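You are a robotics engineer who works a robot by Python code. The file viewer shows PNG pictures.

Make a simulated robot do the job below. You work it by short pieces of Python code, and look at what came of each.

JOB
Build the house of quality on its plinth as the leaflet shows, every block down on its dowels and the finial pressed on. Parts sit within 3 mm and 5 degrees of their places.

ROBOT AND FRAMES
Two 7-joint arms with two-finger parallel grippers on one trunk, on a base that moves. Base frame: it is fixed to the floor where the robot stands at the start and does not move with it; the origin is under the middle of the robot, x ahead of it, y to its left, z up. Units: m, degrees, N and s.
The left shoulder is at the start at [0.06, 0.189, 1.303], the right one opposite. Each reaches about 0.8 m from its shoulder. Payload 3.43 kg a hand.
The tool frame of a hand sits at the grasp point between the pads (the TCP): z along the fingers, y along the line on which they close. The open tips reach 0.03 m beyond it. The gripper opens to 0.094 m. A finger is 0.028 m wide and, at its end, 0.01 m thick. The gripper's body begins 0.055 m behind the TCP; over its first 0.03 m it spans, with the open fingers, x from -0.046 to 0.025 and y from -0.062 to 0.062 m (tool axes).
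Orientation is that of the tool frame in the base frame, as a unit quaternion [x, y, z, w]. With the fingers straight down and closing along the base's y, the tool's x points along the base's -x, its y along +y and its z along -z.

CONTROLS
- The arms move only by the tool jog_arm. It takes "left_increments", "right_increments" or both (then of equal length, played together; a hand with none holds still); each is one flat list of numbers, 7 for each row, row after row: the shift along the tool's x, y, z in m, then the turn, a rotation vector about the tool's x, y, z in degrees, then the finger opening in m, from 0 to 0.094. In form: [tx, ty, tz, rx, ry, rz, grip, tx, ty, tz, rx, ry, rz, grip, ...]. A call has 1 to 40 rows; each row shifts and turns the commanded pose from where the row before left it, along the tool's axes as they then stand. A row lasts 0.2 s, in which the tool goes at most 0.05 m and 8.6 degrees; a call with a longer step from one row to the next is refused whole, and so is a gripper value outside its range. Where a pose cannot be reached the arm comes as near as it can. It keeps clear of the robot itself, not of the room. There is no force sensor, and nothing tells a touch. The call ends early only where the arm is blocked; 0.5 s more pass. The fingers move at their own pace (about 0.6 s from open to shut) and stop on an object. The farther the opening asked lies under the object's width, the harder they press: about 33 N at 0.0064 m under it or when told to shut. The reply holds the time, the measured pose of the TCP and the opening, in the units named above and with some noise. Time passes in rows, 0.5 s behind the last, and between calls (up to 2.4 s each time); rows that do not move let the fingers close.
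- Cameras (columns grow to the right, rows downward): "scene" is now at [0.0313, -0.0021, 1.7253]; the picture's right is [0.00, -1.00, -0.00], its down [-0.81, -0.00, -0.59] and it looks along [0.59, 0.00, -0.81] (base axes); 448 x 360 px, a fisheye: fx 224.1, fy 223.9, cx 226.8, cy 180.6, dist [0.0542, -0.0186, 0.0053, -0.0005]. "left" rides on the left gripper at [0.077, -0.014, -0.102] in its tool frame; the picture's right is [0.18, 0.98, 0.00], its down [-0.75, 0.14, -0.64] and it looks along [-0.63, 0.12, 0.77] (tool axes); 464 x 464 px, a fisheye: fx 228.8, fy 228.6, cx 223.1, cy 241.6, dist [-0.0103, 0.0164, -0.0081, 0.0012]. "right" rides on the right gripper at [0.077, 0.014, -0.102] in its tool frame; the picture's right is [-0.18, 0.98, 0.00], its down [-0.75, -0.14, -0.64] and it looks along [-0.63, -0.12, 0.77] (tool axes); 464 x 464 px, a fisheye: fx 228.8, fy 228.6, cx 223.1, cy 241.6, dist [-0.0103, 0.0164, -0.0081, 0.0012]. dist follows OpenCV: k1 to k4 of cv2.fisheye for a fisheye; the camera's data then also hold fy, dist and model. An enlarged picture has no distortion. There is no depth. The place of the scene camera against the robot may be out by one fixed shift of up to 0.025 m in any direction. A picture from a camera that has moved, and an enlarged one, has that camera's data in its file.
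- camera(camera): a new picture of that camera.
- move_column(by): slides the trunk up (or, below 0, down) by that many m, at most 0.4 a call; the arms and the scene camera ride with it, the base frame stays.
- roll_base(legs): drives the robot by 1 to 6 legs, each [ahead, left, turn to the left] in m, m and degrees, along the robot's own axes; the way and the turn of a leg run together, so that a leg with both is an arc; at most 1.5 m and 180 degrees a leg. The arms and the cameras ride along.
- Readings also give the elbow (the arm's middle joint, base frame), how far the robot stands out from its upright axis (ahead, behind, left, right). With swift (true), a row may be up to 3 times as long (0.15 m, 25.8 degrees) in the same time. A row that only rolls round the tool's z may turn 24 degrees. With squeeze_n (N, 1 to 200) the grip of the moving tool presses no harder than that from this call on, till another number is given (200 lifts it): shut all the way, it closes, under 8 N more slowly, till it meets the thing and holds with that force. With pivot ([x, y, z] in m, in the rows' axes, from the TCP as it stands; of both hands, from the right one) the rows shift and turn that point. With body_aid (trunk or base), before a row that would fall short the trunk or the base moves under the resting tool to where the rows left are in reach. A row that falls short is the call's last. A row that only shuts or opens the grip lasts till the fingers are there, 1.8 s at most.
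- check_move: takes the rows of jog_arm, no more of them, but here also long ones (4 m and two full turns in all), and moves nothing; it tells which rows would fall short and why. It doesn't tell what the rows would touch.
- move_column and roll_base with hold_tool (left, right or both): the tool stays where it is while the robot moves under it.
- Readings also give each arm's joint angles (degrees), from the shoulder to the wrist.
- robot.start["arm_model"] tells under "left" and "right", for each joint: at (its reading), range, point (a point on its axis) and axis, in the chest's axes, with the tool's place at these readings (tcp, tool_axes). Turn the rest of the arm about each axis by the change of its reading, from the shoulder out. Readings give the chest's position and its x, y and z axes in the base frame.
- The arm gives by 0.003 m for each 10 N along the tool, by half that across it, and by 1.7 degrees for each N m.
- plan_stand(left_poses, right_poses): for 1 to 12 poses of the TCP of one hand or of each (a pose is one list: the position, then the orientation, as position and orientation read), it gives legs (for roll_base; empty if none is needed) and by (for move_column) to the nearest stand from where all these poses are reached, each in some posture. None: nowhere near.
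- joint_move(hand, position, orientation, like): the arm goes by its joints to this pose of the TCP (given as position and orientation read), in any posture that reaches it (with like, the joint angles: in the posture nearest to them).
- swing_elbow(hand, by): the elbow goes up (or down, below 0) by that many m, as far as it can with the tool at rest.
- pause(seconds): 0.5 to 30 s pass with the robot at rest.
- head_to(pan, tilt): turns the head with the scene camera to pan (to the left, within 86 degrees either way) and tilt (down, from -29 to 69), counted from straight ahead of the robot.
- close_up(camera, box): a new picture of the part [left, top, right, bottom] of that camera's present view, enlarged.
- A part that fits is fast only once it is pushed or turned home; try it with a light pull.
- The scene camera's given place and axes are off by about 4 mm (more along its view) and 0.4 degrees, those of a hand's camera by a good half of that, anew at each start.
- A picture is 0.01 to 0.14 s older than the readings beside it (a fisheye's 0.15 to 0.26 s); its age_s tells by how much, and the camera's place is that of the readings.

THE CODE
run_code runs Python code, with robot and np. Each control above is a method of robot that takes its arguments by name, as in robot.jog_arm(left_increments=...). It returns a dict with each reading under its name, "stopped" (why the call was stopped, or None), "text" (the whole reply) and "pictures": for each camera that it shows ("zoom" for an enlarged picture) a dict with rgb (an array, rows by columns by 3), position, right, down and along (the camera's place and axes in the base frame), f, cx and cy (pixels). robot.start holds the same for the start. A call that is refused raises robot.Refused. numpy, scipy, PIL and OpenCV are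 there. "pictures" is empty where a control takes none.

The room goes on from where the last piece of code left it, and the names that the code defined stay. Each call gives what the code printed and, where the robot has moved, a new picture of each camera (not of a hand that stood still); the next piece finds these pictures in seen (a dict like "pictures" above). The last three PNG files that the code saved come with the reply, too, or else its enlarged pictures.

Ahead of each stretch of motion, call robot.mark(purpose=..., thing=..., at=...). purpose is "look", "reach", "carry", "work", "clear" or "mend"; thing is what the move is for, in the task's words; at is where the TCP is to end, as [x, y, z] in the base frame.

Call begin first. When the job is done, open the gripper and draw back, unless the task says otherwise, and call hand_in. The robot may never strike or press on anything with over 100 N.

Request:
begin()

```text
The code runs in /workdir/runs/start0.
time_s: 0.0
left_position: [0.5067, 0.0686, 1.0813]
left_orientation: [0.0, 1.0, 0.001, -0.001]
left_gripper_width: 0.0938
left_joint angles: [-14.8, 48.6, 3.3, 89.9, 0.0, 38.1, 14.8]
left_elbow: [0.317, 0.1211, 1.4795]
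right_position: [0.2431, -0.4973, 1.0812]
right_orientation: [0.0, 1.0, 0.001, -0.001]
right_gripper_width: 0.0939
right_joint angles: [59.4, 24.5, 27.2, 103.5, 0.0, 24.7, -59.4]
right_elbow: [0.1679, -0.3702, 1.5202]
trunk travel left (down, up): [-0.875, 0.115]
robot x, y, heading: [-0.0034, 0.0003, -0.1]
stands out: [0.557, 0.23, 0.267, 0.559]
chest position: [0.0016, -0.003, 1.3027]
chest axes: [[1.0, 0.0, -0.0015], [0.0, 1.0, 0.0013], [0.0015, -0.0013, 1.0]]
head pan, tilt: [0.1, 53.9]
at 0 s; pictures: scene, right, left
```

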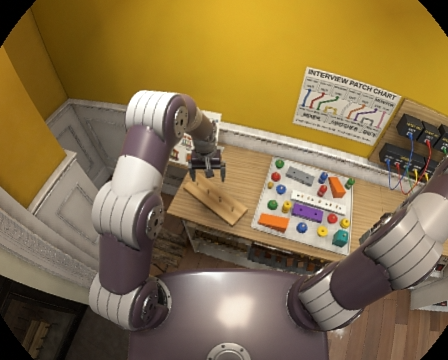

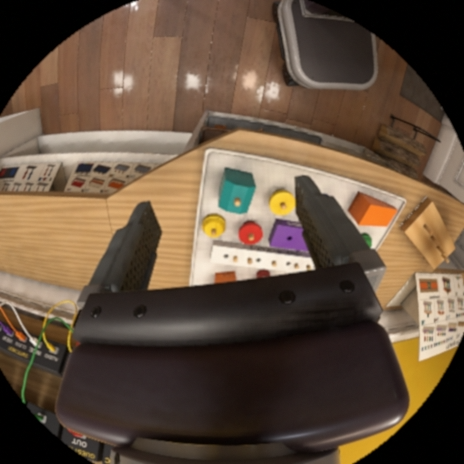

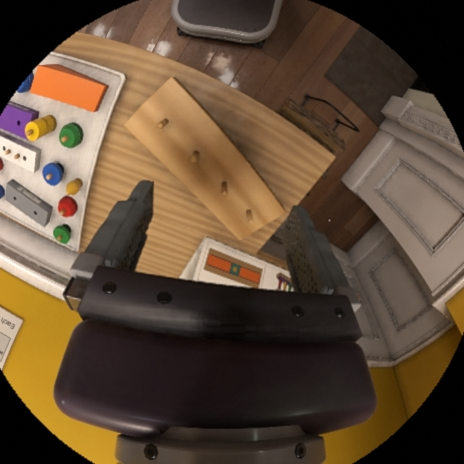

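```python
import json
from PIL import Image
print({k:(v if k not in('pictures','text','arm_model') else '') for k,v in robot.start.items()})
print(robot.start['arm_model'])
for k,p in robot.start['pictures'].items():
    print(k,{a:b for a,b in p.items() if a!='rgb'})
def zoom(cam,box,name=None):
    r=robot.close_up(camera=cam,box=box)
    p=r['pictures']['zoom']
    if name: Image.fromarray(p['rgb']).save(name)
    return p
z1=zoom('scene',[245,150,365,260],'a.png')
z2=zoom('scene',[160,100,260,230],'b.png')
z3=zoom('right',[404,260,464,370],'c.png')
print({a:b for a,b in z1.items() if a!='rgb'}, z1['rgb'].shape)
```

```text
{'stopped': None, 'text': '', 'time_s': 0.0, 'left_position': [0.5067, 0.0686, 1.0813], 'left_orientation': [0.0, 1.0, 0.001, -0.001], 'left_gripper_width': 0.0938, 'left_joint angles': [-14.8, 48.6, 3.3, 89.9, 0.0, 38.1, 14.8], 'left_elbow': [0.317, 0.1211, 1.4795], 'right_position': [0.2431, -0.4973, 1.0812], 'right_orientation': [0.0, 1.0, 0.001, -0.001], 'right_gripper_width': 0.0939, 'right_joint angles': [59.4, 24.5, 27.2, 103.5, 0.0, 24.7, -59.4], 'right_elbow': [0.1679, -0.3702, 1.5202], 'trunk travel left (down, up)': [-0.875, 0.115], 'robot x, y, heading': [-0.0034, 0.0003, -0.1], 'stands out': [0.557, 0.23, 0.267, 0.559], 'chest position': [0.0016, -0.003, 1.3027], 'chest axes': [[1.0, 0.0, -0.0015], [0.0, 1.0, 0.0013], [0.0015, -0.0013, 1.0]], 'head pan, tilt': [0.1, 53.9], 'pictures': '', 'arm_model': ''}
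{'left': {'at': [-14.8, 48.59, 3.35, 89.9, 0.01, 38.13, 14.78], 'range': [[-129.0, 129.0], [-18.0, 155.0], [-26.0, 95.0], [2.0, 147.0], [-164.0, 164.0], [-115.0, 55.0], [-172.0, 172.0]], 'point': [[0.0582, 0.1904, -0.0998], [0.058, 0.1905, 0.0002], [0.173, 0.1603, 0.1055], [0.3144, 0.123, 0.1763], [0.3926, 0.1023, 0.1298], [0.5027, 0.0731, -0.0146], [0.5028, 0.073, -0.0846]], 'axis': [[-0.0015, 0.0013, 1.0], [0.2554, 0.9668, -0.0009], [0.2554, 0.9668, -0.0009], [0.2554, 0.9668, -0.0009], [-0.5986, 0.1588, 0.7851], [0.2552, 0.9669, -0.001], [-0.002, 0.0016, 1.0]], 'slides': [False, False, False, False, False, False, False], 'tcp': [0.5031, 0.0728, -0.2196], 'tool_axes': [[-1.0, 0.0001, -0.002], [0.0001, 1.0, -0.0016], [0.002, -0.0016, -1.0]]}, 'right': {'at': [59.36, 24.46, 27.25, 103.52, 0.03, 24.73, -59.39], 'range': [[-129.0, 129.0], [-18.0, 155.0], [-26.0, 95.0], [2.0, 147.0], [-164.0, 164.0], [-115.0, 55.0], [-172.0, 172.0]], 'point': [[0.0582, -0.1872, -0.0993], [0.058, -0.1871, 0.0007], [0.0913, -0.2435, 0.1454], [0.1657, -0.3691, 0.2168], [0.2003, -0.4275, 0.1529], [0.2398, -0.494, -0.014], [0.24, -0.4941, -0.084]], 'axis': [[0.0015, -0.0013, -1.0], [0.8604, 0.5097, 0.0006], [0.8604, 0.5097, 0.0006], [0.8604, 0.5097, 0.0006], [0.2149, -0.3617, -0.9072], [0.8606, 0.5093, 0.0009], [0.002, -0.0017, -1.0]], 'slides': [False, False, False, False, False, False, False], 'tcp': [0.2403, -0.4943, -0.219], 'tool_axes': [[-1.0, 0.0, -0.002], [0.0, 1.0, -0.0017], [0.002, -0.0017, -1.0]]}}
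scene {'position': array([ 0.0313, -0.0021,  1.7253]), 'right': array([ 0.0013, -1.    , -0.0013]), 'down': array([-8.088e-01, -2.000e-04, -5.880e-01]), 'along': array([ 0.588 ,  0.0018, -0.8088]), 'f': 224.1, 'cx': 226.8, 'cy': 180.6, 'fy': 223.9, 'dist': array([ 0.0542, -0.0186,  0.0053, -0.0005]), 'model': 'fisheye', 'age_s': 0.189}
right {'position': array([ 0.1663, -0.484 ,  1.1843]), 'right': array([1.858e-01, 9.826e-01, 9.000e-04]), 'down': array([ 0.7534, -0.143 ,  0.6418]), 'along': array([ 0.6308, -0.1186, -0.7668]), 'f': 228.8, 'cx': 223.1, 'cy': 241.6, 'fy': 228.6, 'dist': array([-0.0103,  0.0164, -0.0081,  0.0012]), 'model': 'fisheye', 'age_s': 0.214}
left {'position': array([0.4295, 0.0557, 1.183 ]), 'right': array([-0.1844,  0.9828,  0.0013]), 'down': array([0.7539, 0.1406, 0.6418]), 'along': array([ 0.6306,  0.1194, -0.7668]), 'f': 228.8, 'cx': 223.1, 'cy': 241.6, 'fy': 228.6, 'dist': array([-0.0103,  0.0164, -0.0081,  0.0012]), 'model': 'fisheye', 'age_s': 0.174}
{'position': array([ 0.0313, -0.0021,  1.7253]), 'right': array([ 0.0013, -1.    , -0.0013]), 'down': array([-8.088e-01, -2.000e-04, -5.880e-01]), 'along': array([ 0.588 ,  0.0018, -0.8088]), 'f': 697.0, 'cx': -57.0, 'cy': 132.5, 'age_s': 0.189} (448, 448, 3)
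at 0 s; pictures: a.png, b.png, c.png
```

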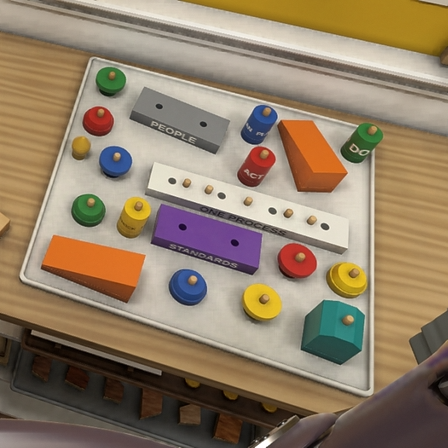

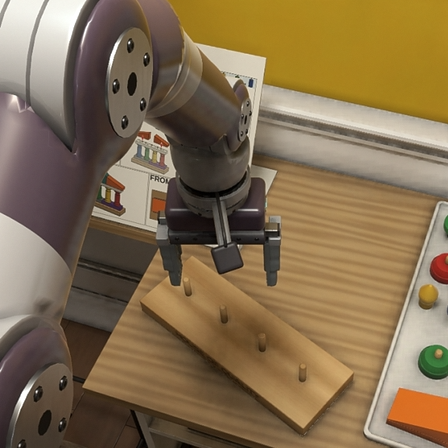

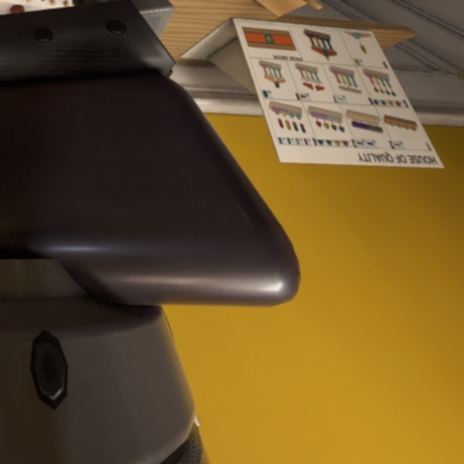

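```python
z3=zoom('right',[410,265,464,365])
print({a:b for a,b in z3.items() if a!='rgb'})
for i,b in enumerate([[412,300,464,364],[412,268,464,320]]):
    z=zoom('right',b)
    Image.fromarray(z['rgb']).rotate(180).resize((928,928),Image.LANCZOS).save(f'l{i}.png')
    print({a:b for a,b in z.items() if a!='rgb'})
```

```text
{'position': array([ 0.1663, -0.484 ,  1.1843]), 'right': array([1.858e-01, 9.826e-01, 9.000e-04]), 'down': array([ 0.7534, -0.143 ,  0.6418]), 'along': array([ 0.6308, -0.1186, -0.7668]), 'f': 230.8, 'cx': -31.3, 'cy': -31.3, 'age_s': 0.214}
{'position': array([ 0.1663, -0.484 ,  1.1843]), 'right': array([1.858e-01, 9.826e-01, 9.000e-04]), 'down': array([ 0.7534, -0.143 ,  0.6418]), 'along': array([ 0.6308, -0.1186, -0.7668]), 'f': 258.2, 'cx': -89.8, 'cy': -89.8, 'age_s': 0.214}
{'position': array([ 0.1663, -0.484 ,  1.1843]), 'right': array([1.858e-01, 9.826e-01, 9.000e-04]), 'down': array([ 0.7534, -0.143 ,  0.6418]), 'along': array([ 0.6308, -0.1186, -0.7668]), 'f': 573.3, 'cx': -627.3, 'cy': 10.3, 'age_s': 0.214}
at 0 s; pictures: l0.png, l1.png
```

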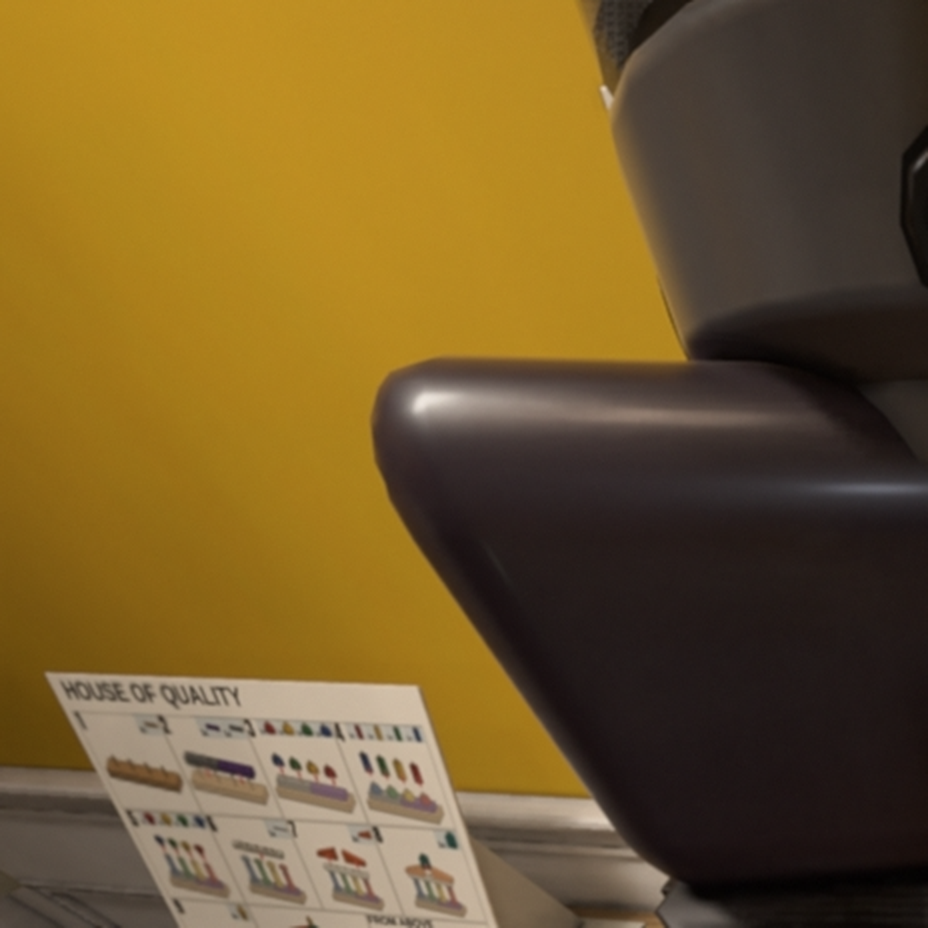

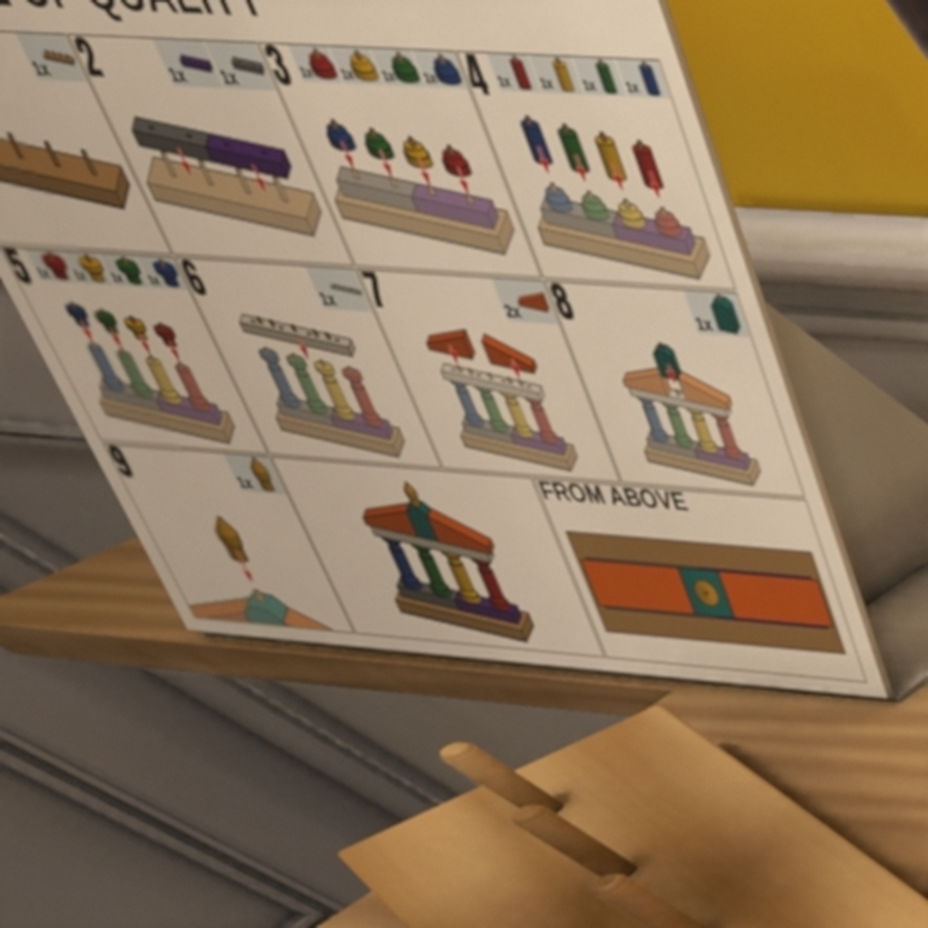

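```python
for i,b in enumerate([[428,290,452,314],[432,310,456,334],[420,275,440,295]]):
    z=zoom('right',b)
    Image.fromarray(z['rgb']).rotate(180).resize((928,928),Image.LANCZOS).save(f'l{i}.png')
    print({a:b for a,b in z.items() if a!='rgb'})
```

```text
{'position': array([ 0.1663, -0.484 ,  1.1843]), 'right': array([1.858e-01, 9.826e-01, 9.000e-04]), 'down': array([ 0.7534, -0.143 ,  0.6418]), 'along': array([ 0.6308, -0.1186, -0.7668]), 'f': 1221.5, 'cx': -1565.7, 'cy': -274.3, 'age_s': 0.214}
{'position': array([ 0.1663, -0.484 ,  1.1843]), 'right': array([1.858e-01, 9.826e-01, 9.000e-04]), 'down': array([ 0.7534, -0.143 ,  0.6418]), 'along': array([ 0.6308, -0.1186, -0.7668]), 'f': 1045.7, 'cx': -1424.4, 'cy': -376.5, 'age_s': 0.214}
{'position': array([ 0.1663, -0.484 ,  1.1843]), 'right': array([1.858e-01, 9.826e-01, 9.000e-04]), 'down': array([ 0.7534, -0.143 ,  0.6418]), 'along': array([ 0.6308, -0.1186, -0.7668]), 'f': 1730.9, 'cx': -2033.4, 'cy': -248.5, 'age_s': 0.214}
at 0 s; pictures: l0.png, l1.png, l2.png
```

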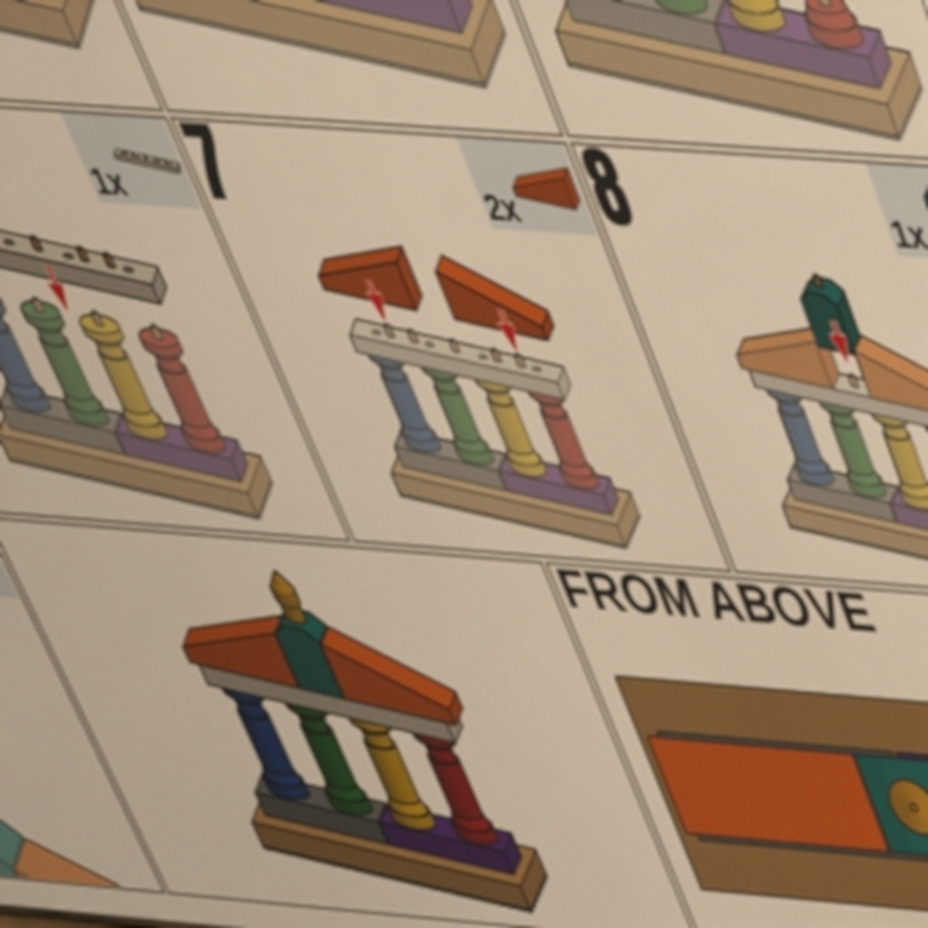

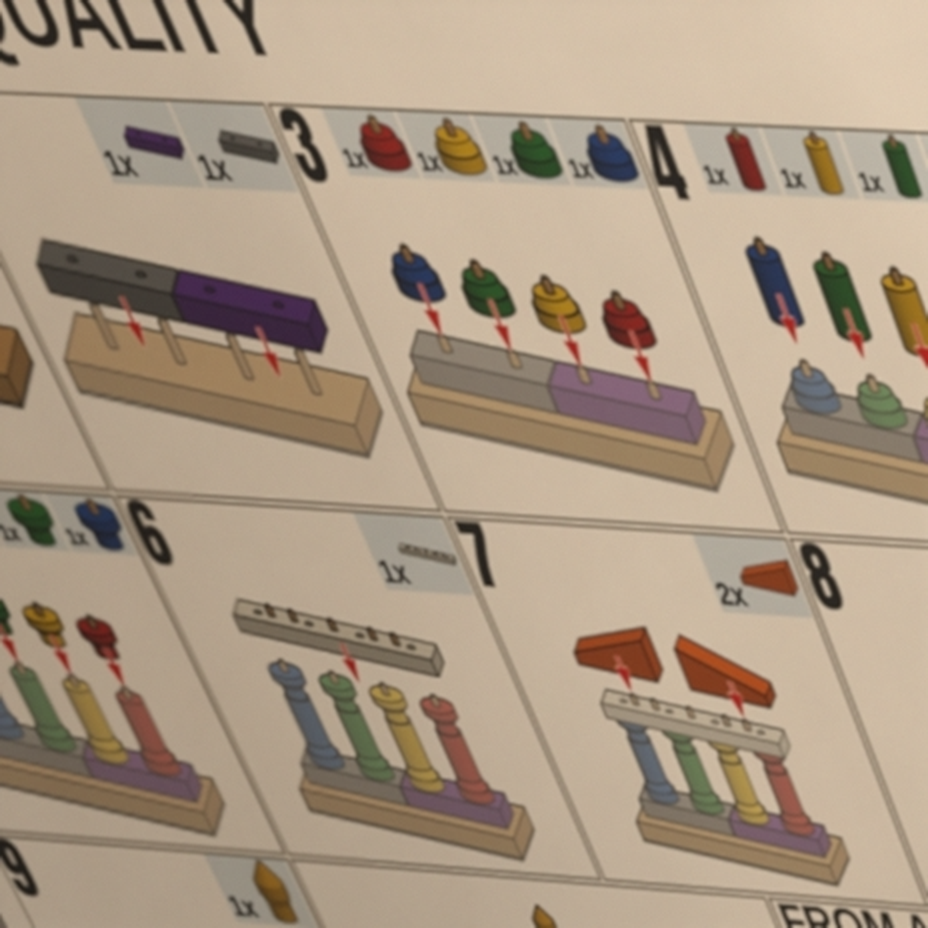

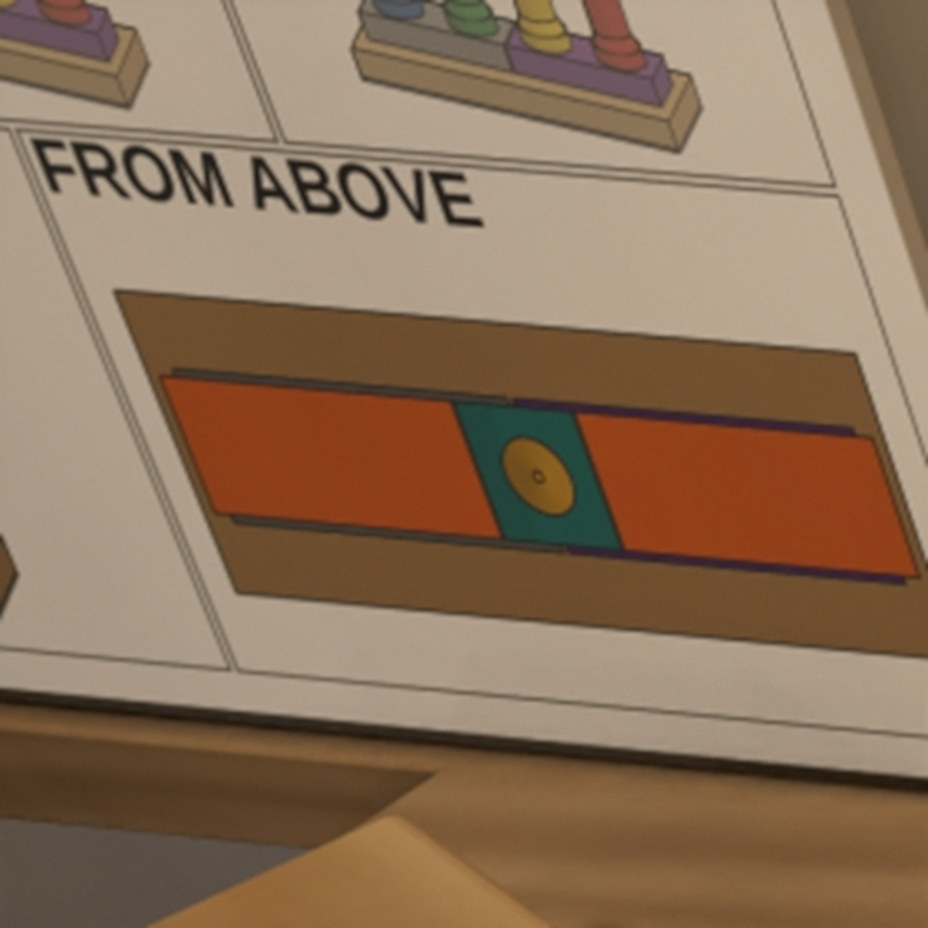

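```python
import cv2, pickle
from scipy.spatial.transform import Rotation as Rot
from scipy.optimize import least_squares
from PIL import ImageDraw
np.set_printoptions(precision=4,suppress=True,linewidth=160)
def Rc(p): return np.stack([p['right'],p['down'],p['along']],1)
def ray(p,u,v):
    if 'dist' in p and p.get('model')=='fisheye':
        x=(u-p['cx'])/p['f']; y=(v-p['cy'])/p['fy']; td=np.hypot(x,y); k=p['dist']; t=td
        for _ in range(20):
            t=td/(1+k[0]*t**2+k[1]*t**4+k[2]*t**6+k[3]*t**8)
        d=np.array([np.sin(t)*x/td,np.sin(t)*y/td,np.cos(t)])
    else:
        d=np.array([(u-p['cx'])/p['f'],(v-p['cy'])/p['f'],1.]); d/=np.linalg.norm(d)
    d=Rc(p)@d
    return np.array(p['position']),d/np.linalg.norm(d)
def proj(p,X):
    X=np.atleast_2d(X); c=(X-p['position'])@np.linalg.inv(Rc(p)).T
    if p.get('model')=='fisheye':
        r=np.hypot(c[:,0],c[:,1]); t=np.arctan2(r,c[:,2]); k=p['dist']
        td=t*(1+k[0]*t**2+k[1]*t**4+k[2]*t**6+k[3]*t**8)
        return np.stack([p['cx']+p['f']*td*c[:,0]/r,p['cy']+p['fy']*td*c[:,1]/r],1)
    return np.stack([p['cx']+p['f']*c[:,0]/c[:,2],p['cy']+p['f']*c[:,1]/c[:,2]],1)
def onz(p,u,v,z):
    o,d=ray(p,u,v); return o+d*(z-o[2])/d[2]
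def tri(rays):
    A=np.zeros((3,3));b=np.zeros(3)
    for o,d in rays:
        M=np.eye(3)-np.outer(d,d);A+=M;b+=M@o
    X=np.linalg.solve(A,b)
    return X,[float(np.linalg.norm(np.cross(X-o,d))) for o,d in rays]
def show(p,name,s=2,grid=True):
    im=Image.fromarray(p['rgb']); im=im.resize((im.width*s,im.height*s),Image.BICUBIC)
    im.save(name); return im
S0={}
S0['sA']=zoom('scene',[250,150,310,210]); show(S0['sA'],'a.png')
S0['sB']=zoom('scene',[300,165,360,225]); show(S0['sB'],'b.png')
S0['sC']=zoom('scene',[248,190,308,250]); show(S0['sC'],'c.png')
S0['sD']=zoom('scene',[298,200,358,260])
for k in S0: print(k,S0[k]['f'],S0[k]['cx'],S0[k]['cy'])
```

```text
sA 1573.0 -163.6 228.2
sB 1343.7 -453.5 125.5
sC 1530.9 -145.6 -62.2
sD 1277.4 -419.0 -95.8
at 0 s; pictures: a.png, b.png, c.png
```

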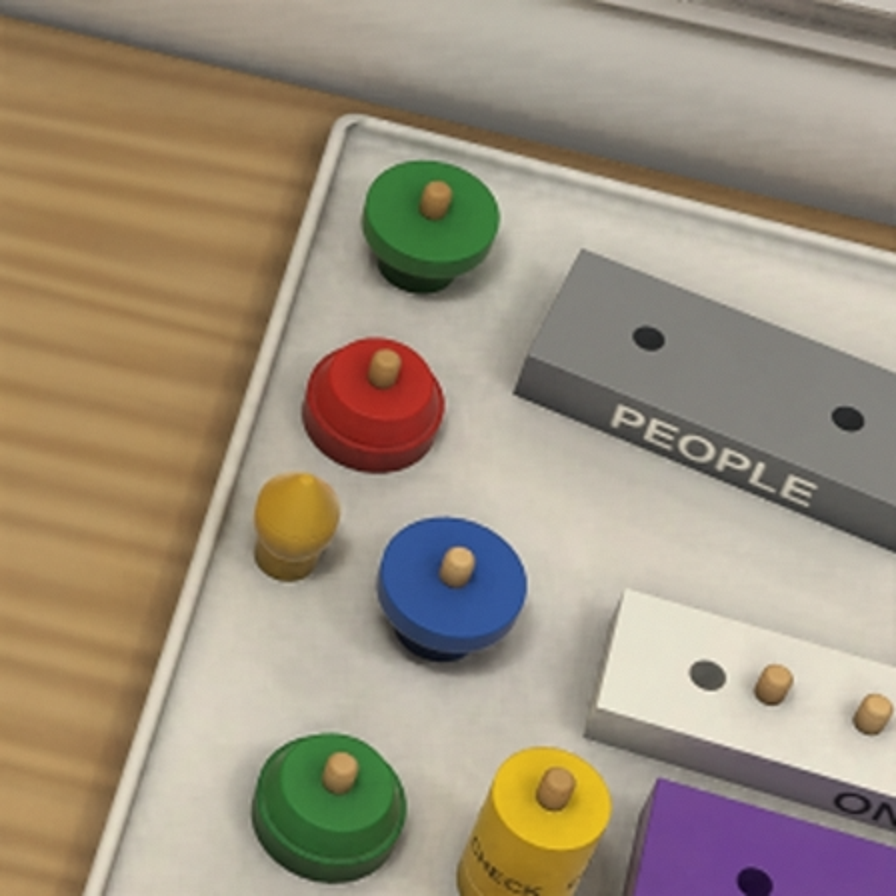

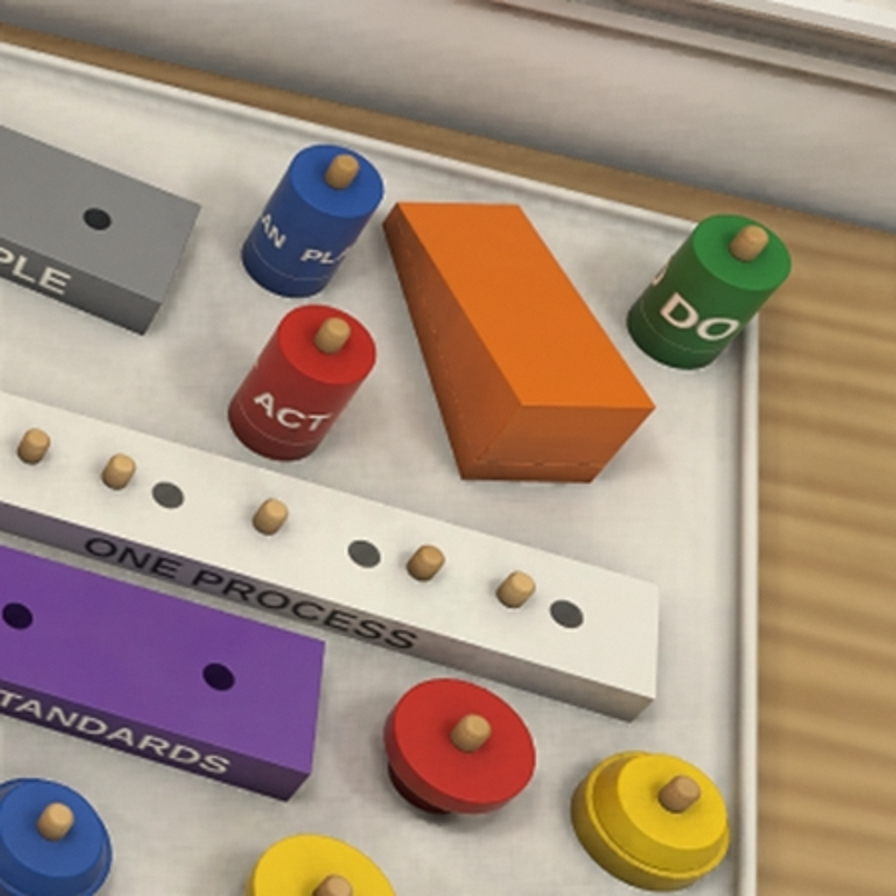

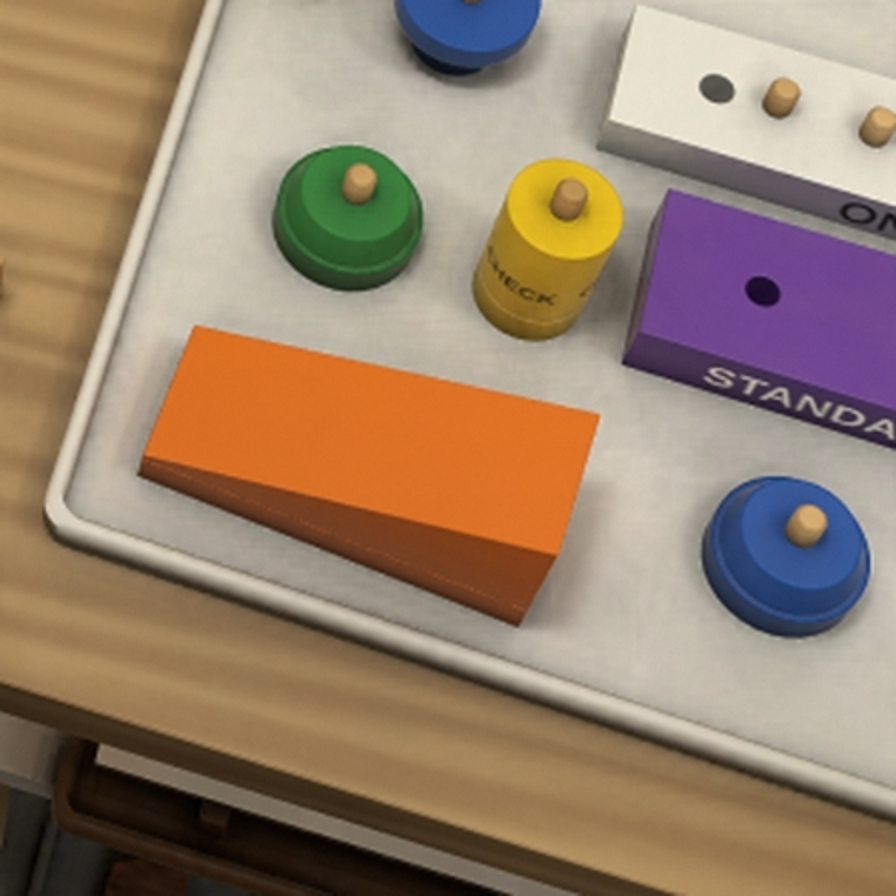

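```python
show(S0['sD'],'a.png')
S0['sP']=zoom('scene',[180,165,252,237]); show(S0['sP'],'b.png')
S0['lP']=zoom('left',[120,70,295,250]); show(S0['lP'],'c.png')
for k in S0: print(k,S0[k]['f'],S0[k]['cx'],S0[k]['cy'])
```

```text
sA 1573.0 -163.6 228.2
sB 1343.7 -453.5 125.5
sC 1530.9 -145.6 -62.2
sD 1277.4 -419.0 -95.8
sP 1355.1 291.9 95.9
lP 433.9 277.0 446.7
at 0 s; pictures: a.png, b.png, c.png
```

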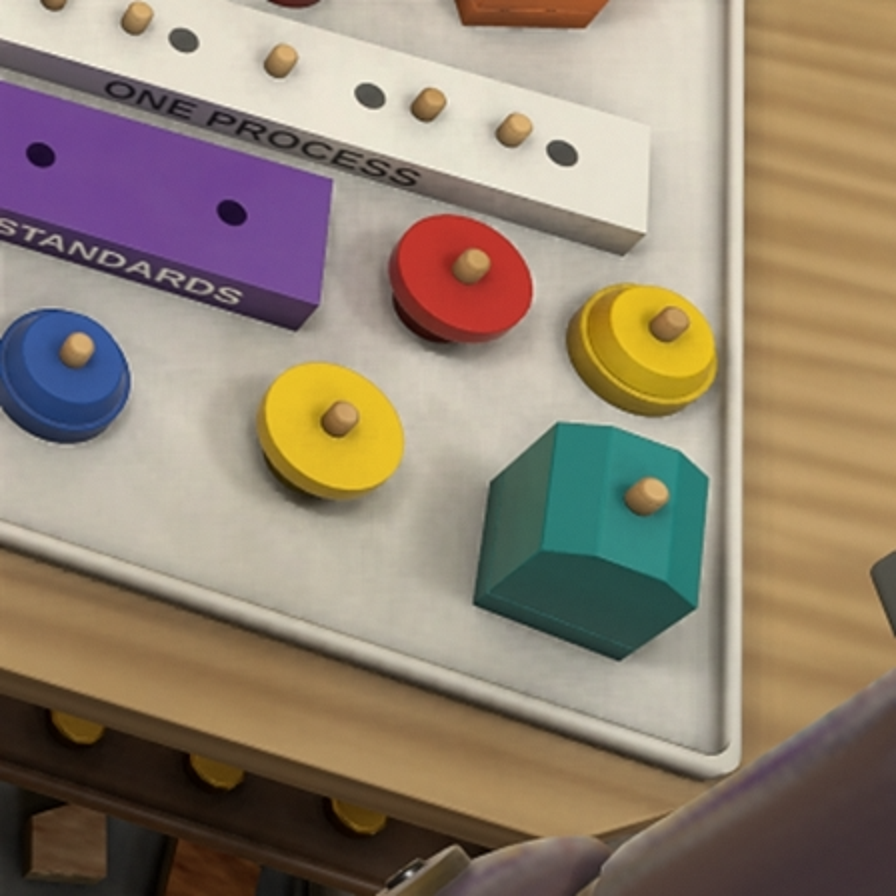

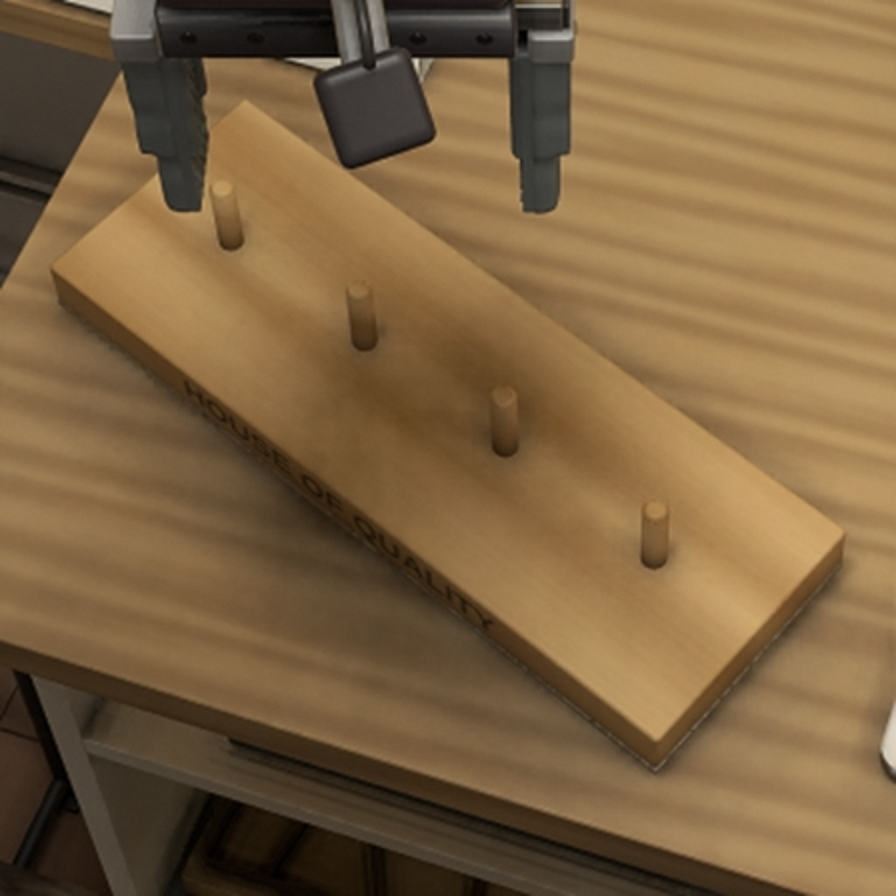

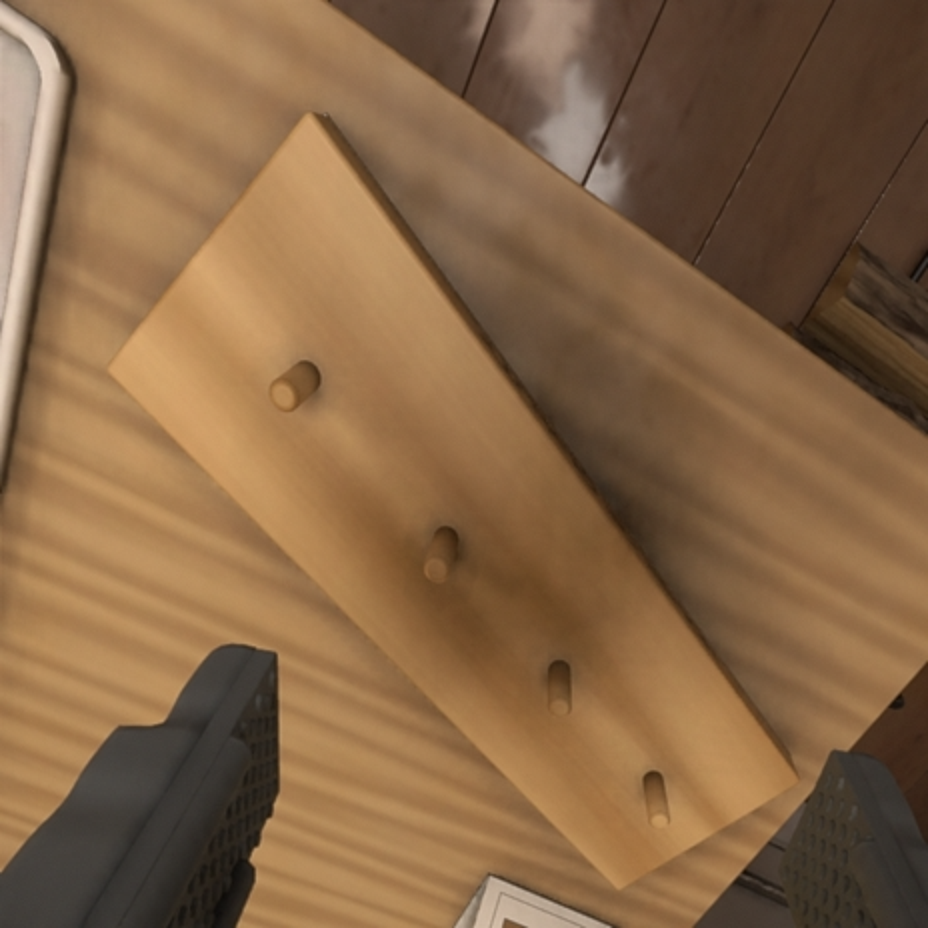

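```python
S0['rA']=zoom('right',[195,160,320,285]); show(S0['rA'],'a.png')
S0['lA']=zoom('left',[0,110,100,210]); show(S0['lA'],'b.png')
S0['lB']=zoom('left',[0,160,90,250]); show(S0['lB'],'c.png')
for k in S0: print(k,S0[k]['f'],S0[k]['cx'],S0[k]['cy'])
```

```text
sA 1573.0 -163.6 228.2
sB 1343.7 -453.5 125.5
sC 1530.9 -145.6 -62.2
sD 1277.4 -419.0 -95.8
sP 1355.1 291.9 95.9
lP 433.9 277.0 446.7
rA 767.5 99.4 306.2
lA 233.2 499.8 499.8
lB 495.5 790.5 362.6
at 0 s; pictures: a.png, b.png, c.png
```

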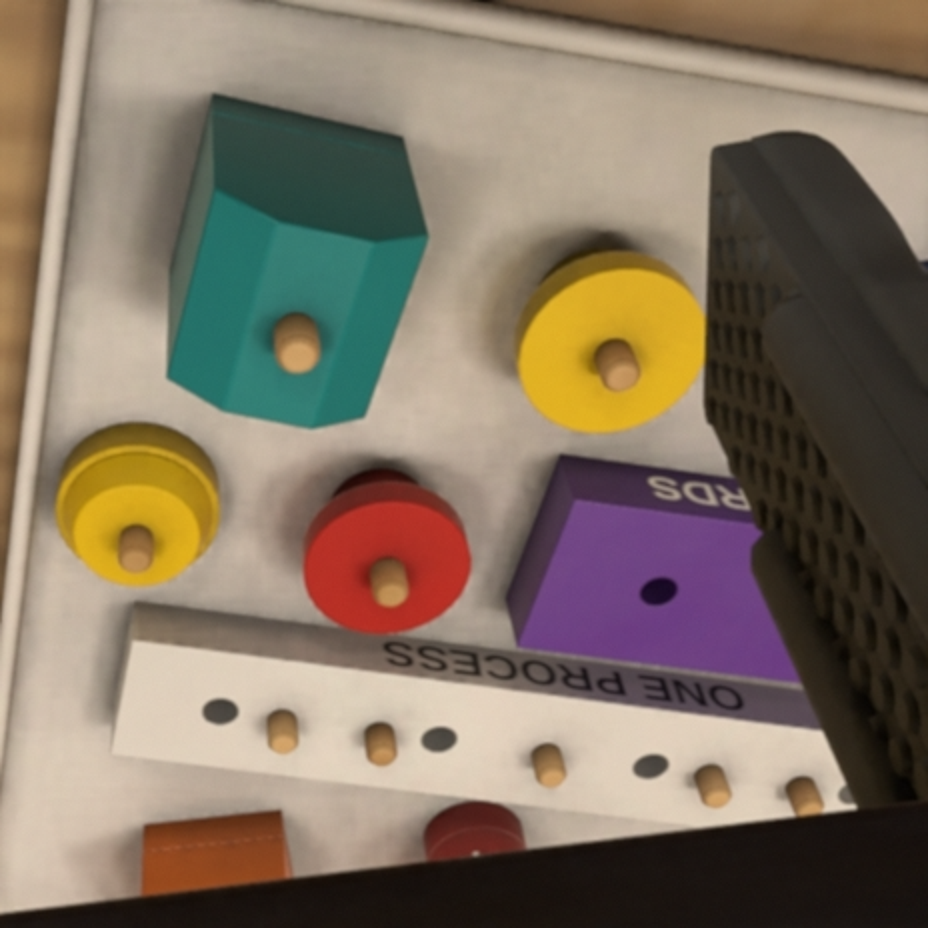

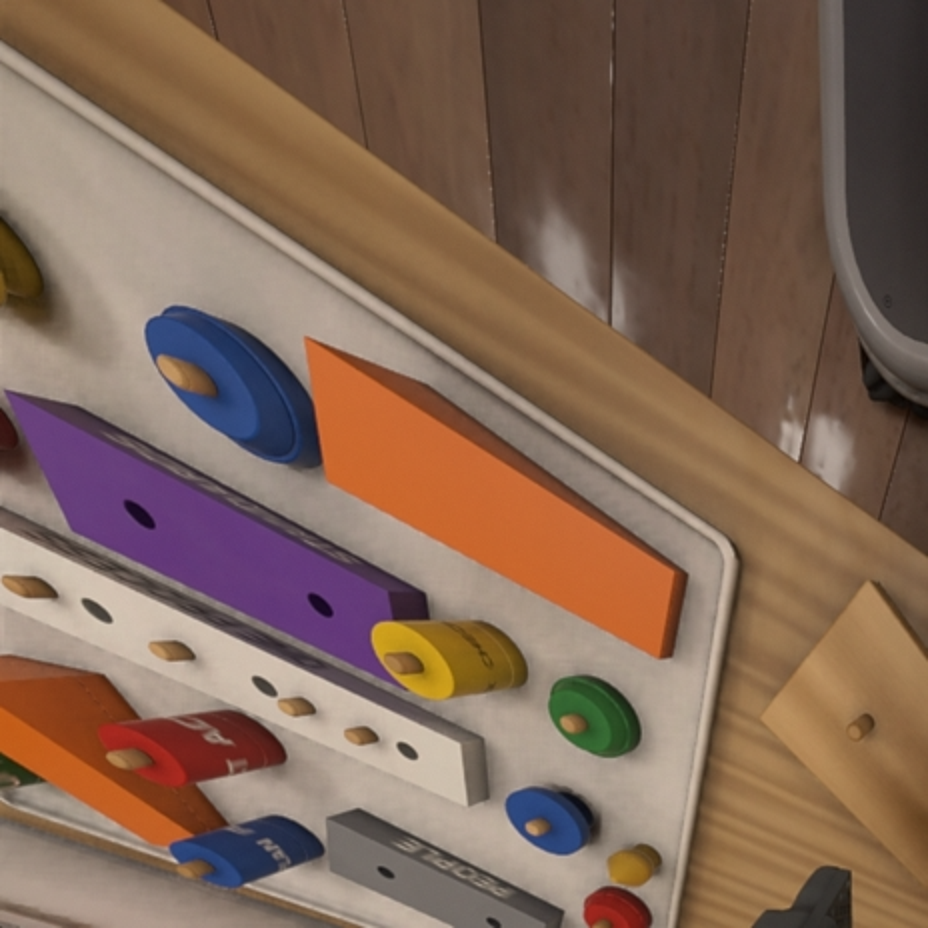

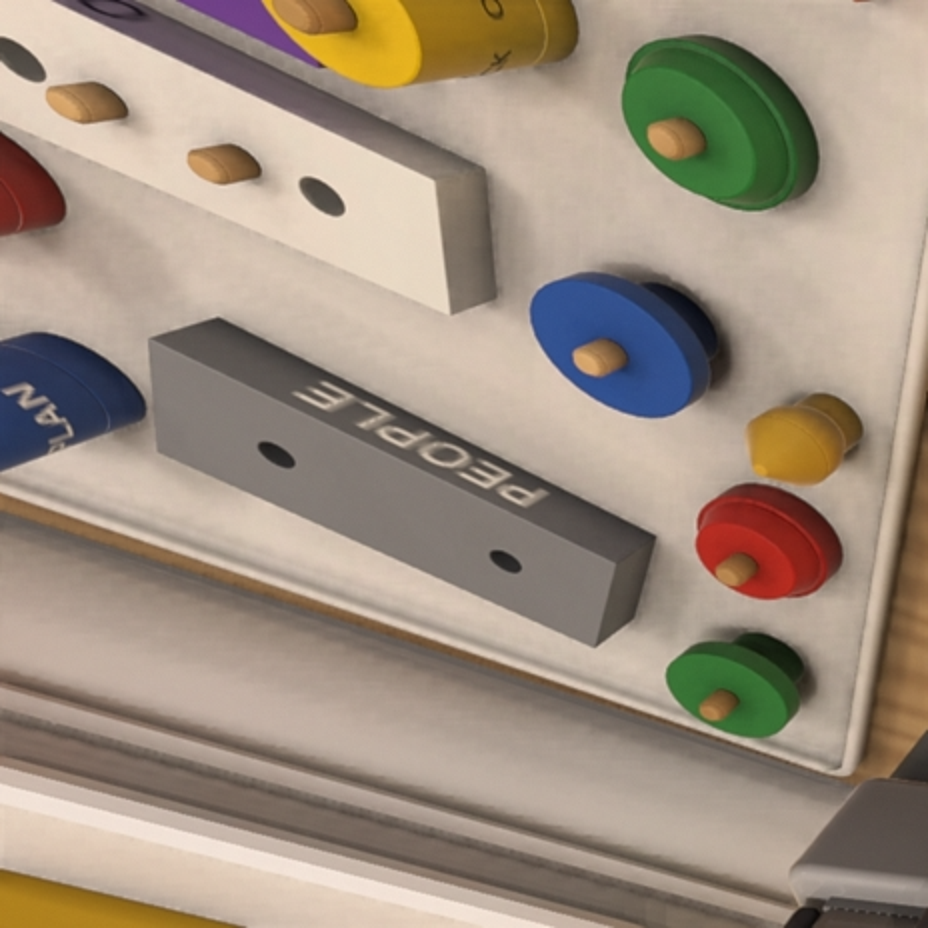

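```python
obs={
'P_fl':[('sP',245,100),('lP',619,889)],'P_nl':[('sP',51,269),('lP',799,779)],'P_fr':[('sP',845,533),('lP',108,371)],'P_nr':[('sP',657,741),('lP',310,113)],
'D1':[('sP',221,188),('lP',659,820)],'D2':[('sP',358,288),('lP',560,707)],'D3':[('sP',504,393),('lP',436,571)],'D4':[('sP',655,509),('lP',284,397)],
'G_h1':[('sA',648,338),('lB',505,561)],'G_h2':[('sA',848,418),('sB',97,218),('lB',276,454)],
'G_fl':[('sA',583,249),('lB',596,646)],'G_nl':[('sA',527,356),('lB',615,562)],'G_fr':[('sB',200,205),('lB',157,452)],'G_nr':[('sB',160,302),('lB',149,341)],
'G_nlb':[('sA',514,392),('lB',656,537)],'G_nrb':[('sB',144,333),('lB',218,318)],
'W_h1':[('sA',707,675),('lB',322,196),('lA',407,750)],'W_h2':[('sB',168,494),('rA',651,766),('lB',22,59),('lA',264,685)],'W_h3':[('sB',364,553),('rA',439,739),('lA',96,610)],'W_h4':[('sB',566,613),('rA',220,711)],
'W_nl':[('sA',597,708),('lB',435,180)],'W_fl':[('sA',624,590),('lB',449,314)],'W_nr':[('sB',654,697),('rA',130,641)],'W_fr':[('sB',657,585),('rA',112,751)],'W_nrb':[('sB',631,721),('rA',135,603)],
'U_h1':[('sC',763,290),('lA',320,604)],'U_h2':[('sD',231,212),('rA',658,590),('lA',140,514)],
'U_nr':[('sD',318,305),('rA',574,500),('lA',5,390)],'U_fr':[('sD',333,180),('rA',518,646),('lA',72,531)],'U_nrb':[('sD',297,329),('rA',560,456)],
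'gcap':[('sA',437,191),('lB',713,709)],'rbase':[('sA',386,360),('lB',730,573)],'bcap':[('sA',458,559),('lB',589,360)],'gbase':[('sA',341,766),('sC',361,176),('lB',664,140)],
'yshaft':[('sA',558,780),('sC',571,192),('lA',394,663)],'bbase':[('sC',809,519),('sD',77,344),('lA',170,370)],'ycap':[('sD',342,413),('rA',620,374)],'rcap':[('sD',474,262),('rA',390,592)],
'ybase':[('sD',673,319),('rA',135,556)],'key':[('sD',651,492),('rA',297,354)],'bshaft':[('sB',345,166),('lA',186,870)],'rshaft':[('sB',335,330),('lA',116,759)],
'fin':[('sA',306,480),('lB',760,471)],
'K_nl':[('sD',541,549),('rA',428,235)],'K_nr':[('sD',697,607),('rA',216,188)],'K_fl':[('sD',557,423),('rA',365,416)],'K_fr':[('sD',709,478),('rA',168,378)],'K_nlb':[('sD',474,603),('rA',402,137)],'K_nrb':[('sD',620,660),('rA',214,95)],
'O1_hn':[('sC',557,554),('lA',305,337)],'O1_hf':[('sC',599,414),('lA',327,479)],'O1_ln':[('sC',144,457),('lA',672,571)],'O1_lf':[('sC',195,325),('lA',659,656)],'O1_lnb':[('sC',139,473),('lA',688,574)],
}
def d2o(u,s=2): return (u+0.5)/s-0.5
def adj(p,x):
    q=dict(p); q['position']=p['position']+x[:3]; R=Rot.from_rotvec(x[3:6]).as_matrix()
    for k in('right','down','along'): q[k]=R@p[k]
    return q
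names=list(obs)
X0=np.array([tri([ray(S0[c],d2o(u),d2o(v)) for c,u,v in obs[n]])[0] for n in names])
ci={'s':0,'l':1,'r':2}
sig=np.array([[.015]*3+[np.radians(.4)]*3,[.002]*3+[np.radians(.2)]*3,[.002]*3+[np.radians(.2)]*3]).ravel()
def res(x):
    C=x[:18].reshape(3,6);X=x[18:].reshape(-1,3);r=[]
    P={k:adj(S0[k],C[ci[k[0]]]) for k in S0}
    for n,Xi in zip(names,X):
        for c,u,v in obs[n]: r+=list((proj(P[c],Xi)[0]-[d2o(u),d2o(v)])/0.6)
    I=lambda n:X[names.index(n)]
    for grp in (['P_fl','P_nl','P_fr','P_nr'],['D1','D2','D3','D4'],['G_h1','G_h2','G_fl','G_nl','G_fr','G_nr','U_h1','U_h2','U_nr','U_fr'],['W_h1','W_h2','W_h3','W_h4','W_nl','W_fl','W_nr','W_fr'],['G_nlb','G_nrb','W_nrb','U_nrb','K_nlb','K_nrb','O1_lnb'],['gcap','bcap','ycap','rcap'],['gbase','bbase','ybase','rbase']):
        z=np.array([I(n)[2] for n in grp]); r+=list((z-z.mean())/0.0003)
    return np.r_[r,x[:18]/sig]
sol=least_squares(res,np.r_[np.zeros(18),X0.ravel()],loss='soft_l1',x_scale=0.001)
C0=sol.x[:18].reshape(3,6);print(C0[:,:3]*1000,np.degrees(C0[:,3:]));PT=dict(zip(names,sol.x[18:].reshape(-1,3)))
print('rms',np.sqrt(np.mean(sol.fun**2)))
for n in names: print(n,PT[n])
dd=lambda a,b:round(np.linalg.norm(PT[a]-PT[b])*1000,1)
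for a,b in [('D1','D2'),('D2','D3'),('D3','D4'),('G_h1','G_h2'),('U_h1','U_h2'),('W_h1','W_h2'),('W_h2','W_h3'),('W_h3','W_h4'),('G_fl','G_nl'),('G_nl','G_nr'),('W_nl','W_nr'),('W_nl','W_fl'),('P_fl','P_nl'),('P_nl','P_nr'),('K_nl','K_nr'),('K_nl','K_fl'),('O1_hn','O1_hf'),('O1_hn','O1_ln')]: print(a,b,dd(a,b))
```

```text
[[ -5.8974   4.2612 -13.5296]
 [ -0.9512   0.479    3.4477]
 [  1.0892  -0.5593  -2.4582]] [[ 0.078   0.0984 -0.0705]
 [-0.0736  0.0553 -0.0256]
 [-0.1113  0.1616 -0.07  ]]
rms 0.5514649754361433
P_fl [0.7163 0.1455 0.8237]
P_nl [0.6317 0.2162 0.8237]
P_fr [ 0.5131 -0.0922  0.8237]
P_nr [ 0.4294 -0.021   0.8238]
D1 [0.643  0.145  0.8623]
D2 [0.5958 0.0898 0.8623]
D3 [0.5494 0.034  0.8623]
D4 [ 0.5014 -0.0207  0.8623]
G_h1 [ 0.7178 -0.3433  0.8272]
G_h2 [ 0.6821 -0.4066  0.8272]
G_fl [ 0.7591 -0.3265  0.827 ]
G_nl [ 0.7099 -0.2988  0.8272]
G_fr [ 0.6891 -0.4505  0.8272]
G_nr [ 0.641  -0.4229  0.8272]
G_nlb [ 0.7111 -0.2989  0.8045]
G_nrb [ 0.6409 -0.4229  0.8044]
W_h1 [ 0.5791 -0.3385  0.8231]
W_h2 [ 0.5535 -0.4062  0.823 ]
W_h3 [ 0.5276 -0.4743  0.8233]
W_h4 [ 0.5023 -0.5422  0.8231]
W_nl [ 0.567  -0.2996  0.823 ]
W_fl [ 0.6132 -0.3171  0.8232]
W_nr [ 0.468  -0.5639  0.823 ]
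W_fr [ 0.5139 -0.5802  0.8231]
W_nrb [ 0.4677 -0.5633  0.8046]
U_h1 [ 0.4995 -0.3374  0.8271]
U_h2 [ 0.4744 -0.4049  0.8271]
U_nr [ 0.4365 -0.4282  0.827 ]
U_fr [ 0.4886 -0.4472  0.8272]
U_nrb [ 0.4366 -0.4283  0.8046]
gcap [ 0.7724 -0.2725  0.8435]
rbase [ 0.6994 -0.2451  0.8381]
bcap [ 0.6115 -0.257   0.8437]
gbase [ 0.536  -0.2095  0.8382]
yshaft [ 0.5115 -0.2673  0.8706]
bbase [ 0.4151 -0.3314  0.8383]
ycap [ 0.3866 -0.4179  0.8434]
rcap [ 0.4463 -0.483   0.8435]
ybase [ 0.425  -0.5523  0.838 ]
key [ 0.3438 -0.4963  0.8801]
bshaft [ 0.6756 -0.49    0.8705]
rshaft [ 0.5968 -0.4644  0.8714]
fin [ 0.6407 -0.2085  0.8493]
K_nl [ 0.3306 -0.4635  0.8606]
K_nr [ 0.3101 -0.5085  0.862 ]
K_fl [ 0.3756 -0.4832  0.8609]
K_fr [ 0.3552 -0.5285  0.8622]
K_nlb [ 0.331  -0.4639  0.8046]
K_nrb [ 0.3111 -0.509   0.8046]
O1_hn [ 0.3955 -0.2471  0.8574]
O1_hf [ 0.4405 -0.267   0.858 ]
O1_ln [ 0.4455 -0.1333  0.8181]
O1_lf [ 0.4909 -0.1532  0.8198]
O1_lnb [ 0.4463 -0.133   0.8045]
D1 D2 72.6
D2 D3 72.6
D3 D4 72.8
G_h1 G_h2 72.7
U_h1 U_h2 72.0
W_h1 W_h2 72.4
W_h2 W_h3 72.9
W_h3 W_h4 72.5
G_fl G_nl 56.4
G_nl G_nr 142.0
W_nl W_nr 282.2
W_nl W_fl 49.4
P_fl P_nl 110.2
P_nl P_nr 311.8
K_nl K_nr 49.4
K_nl K_fl 49.1
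O1_hn O1_hf 49.2
O1_hn O1_ln 130.3
at 0 s; pictures: none, as the robot has not moved
```

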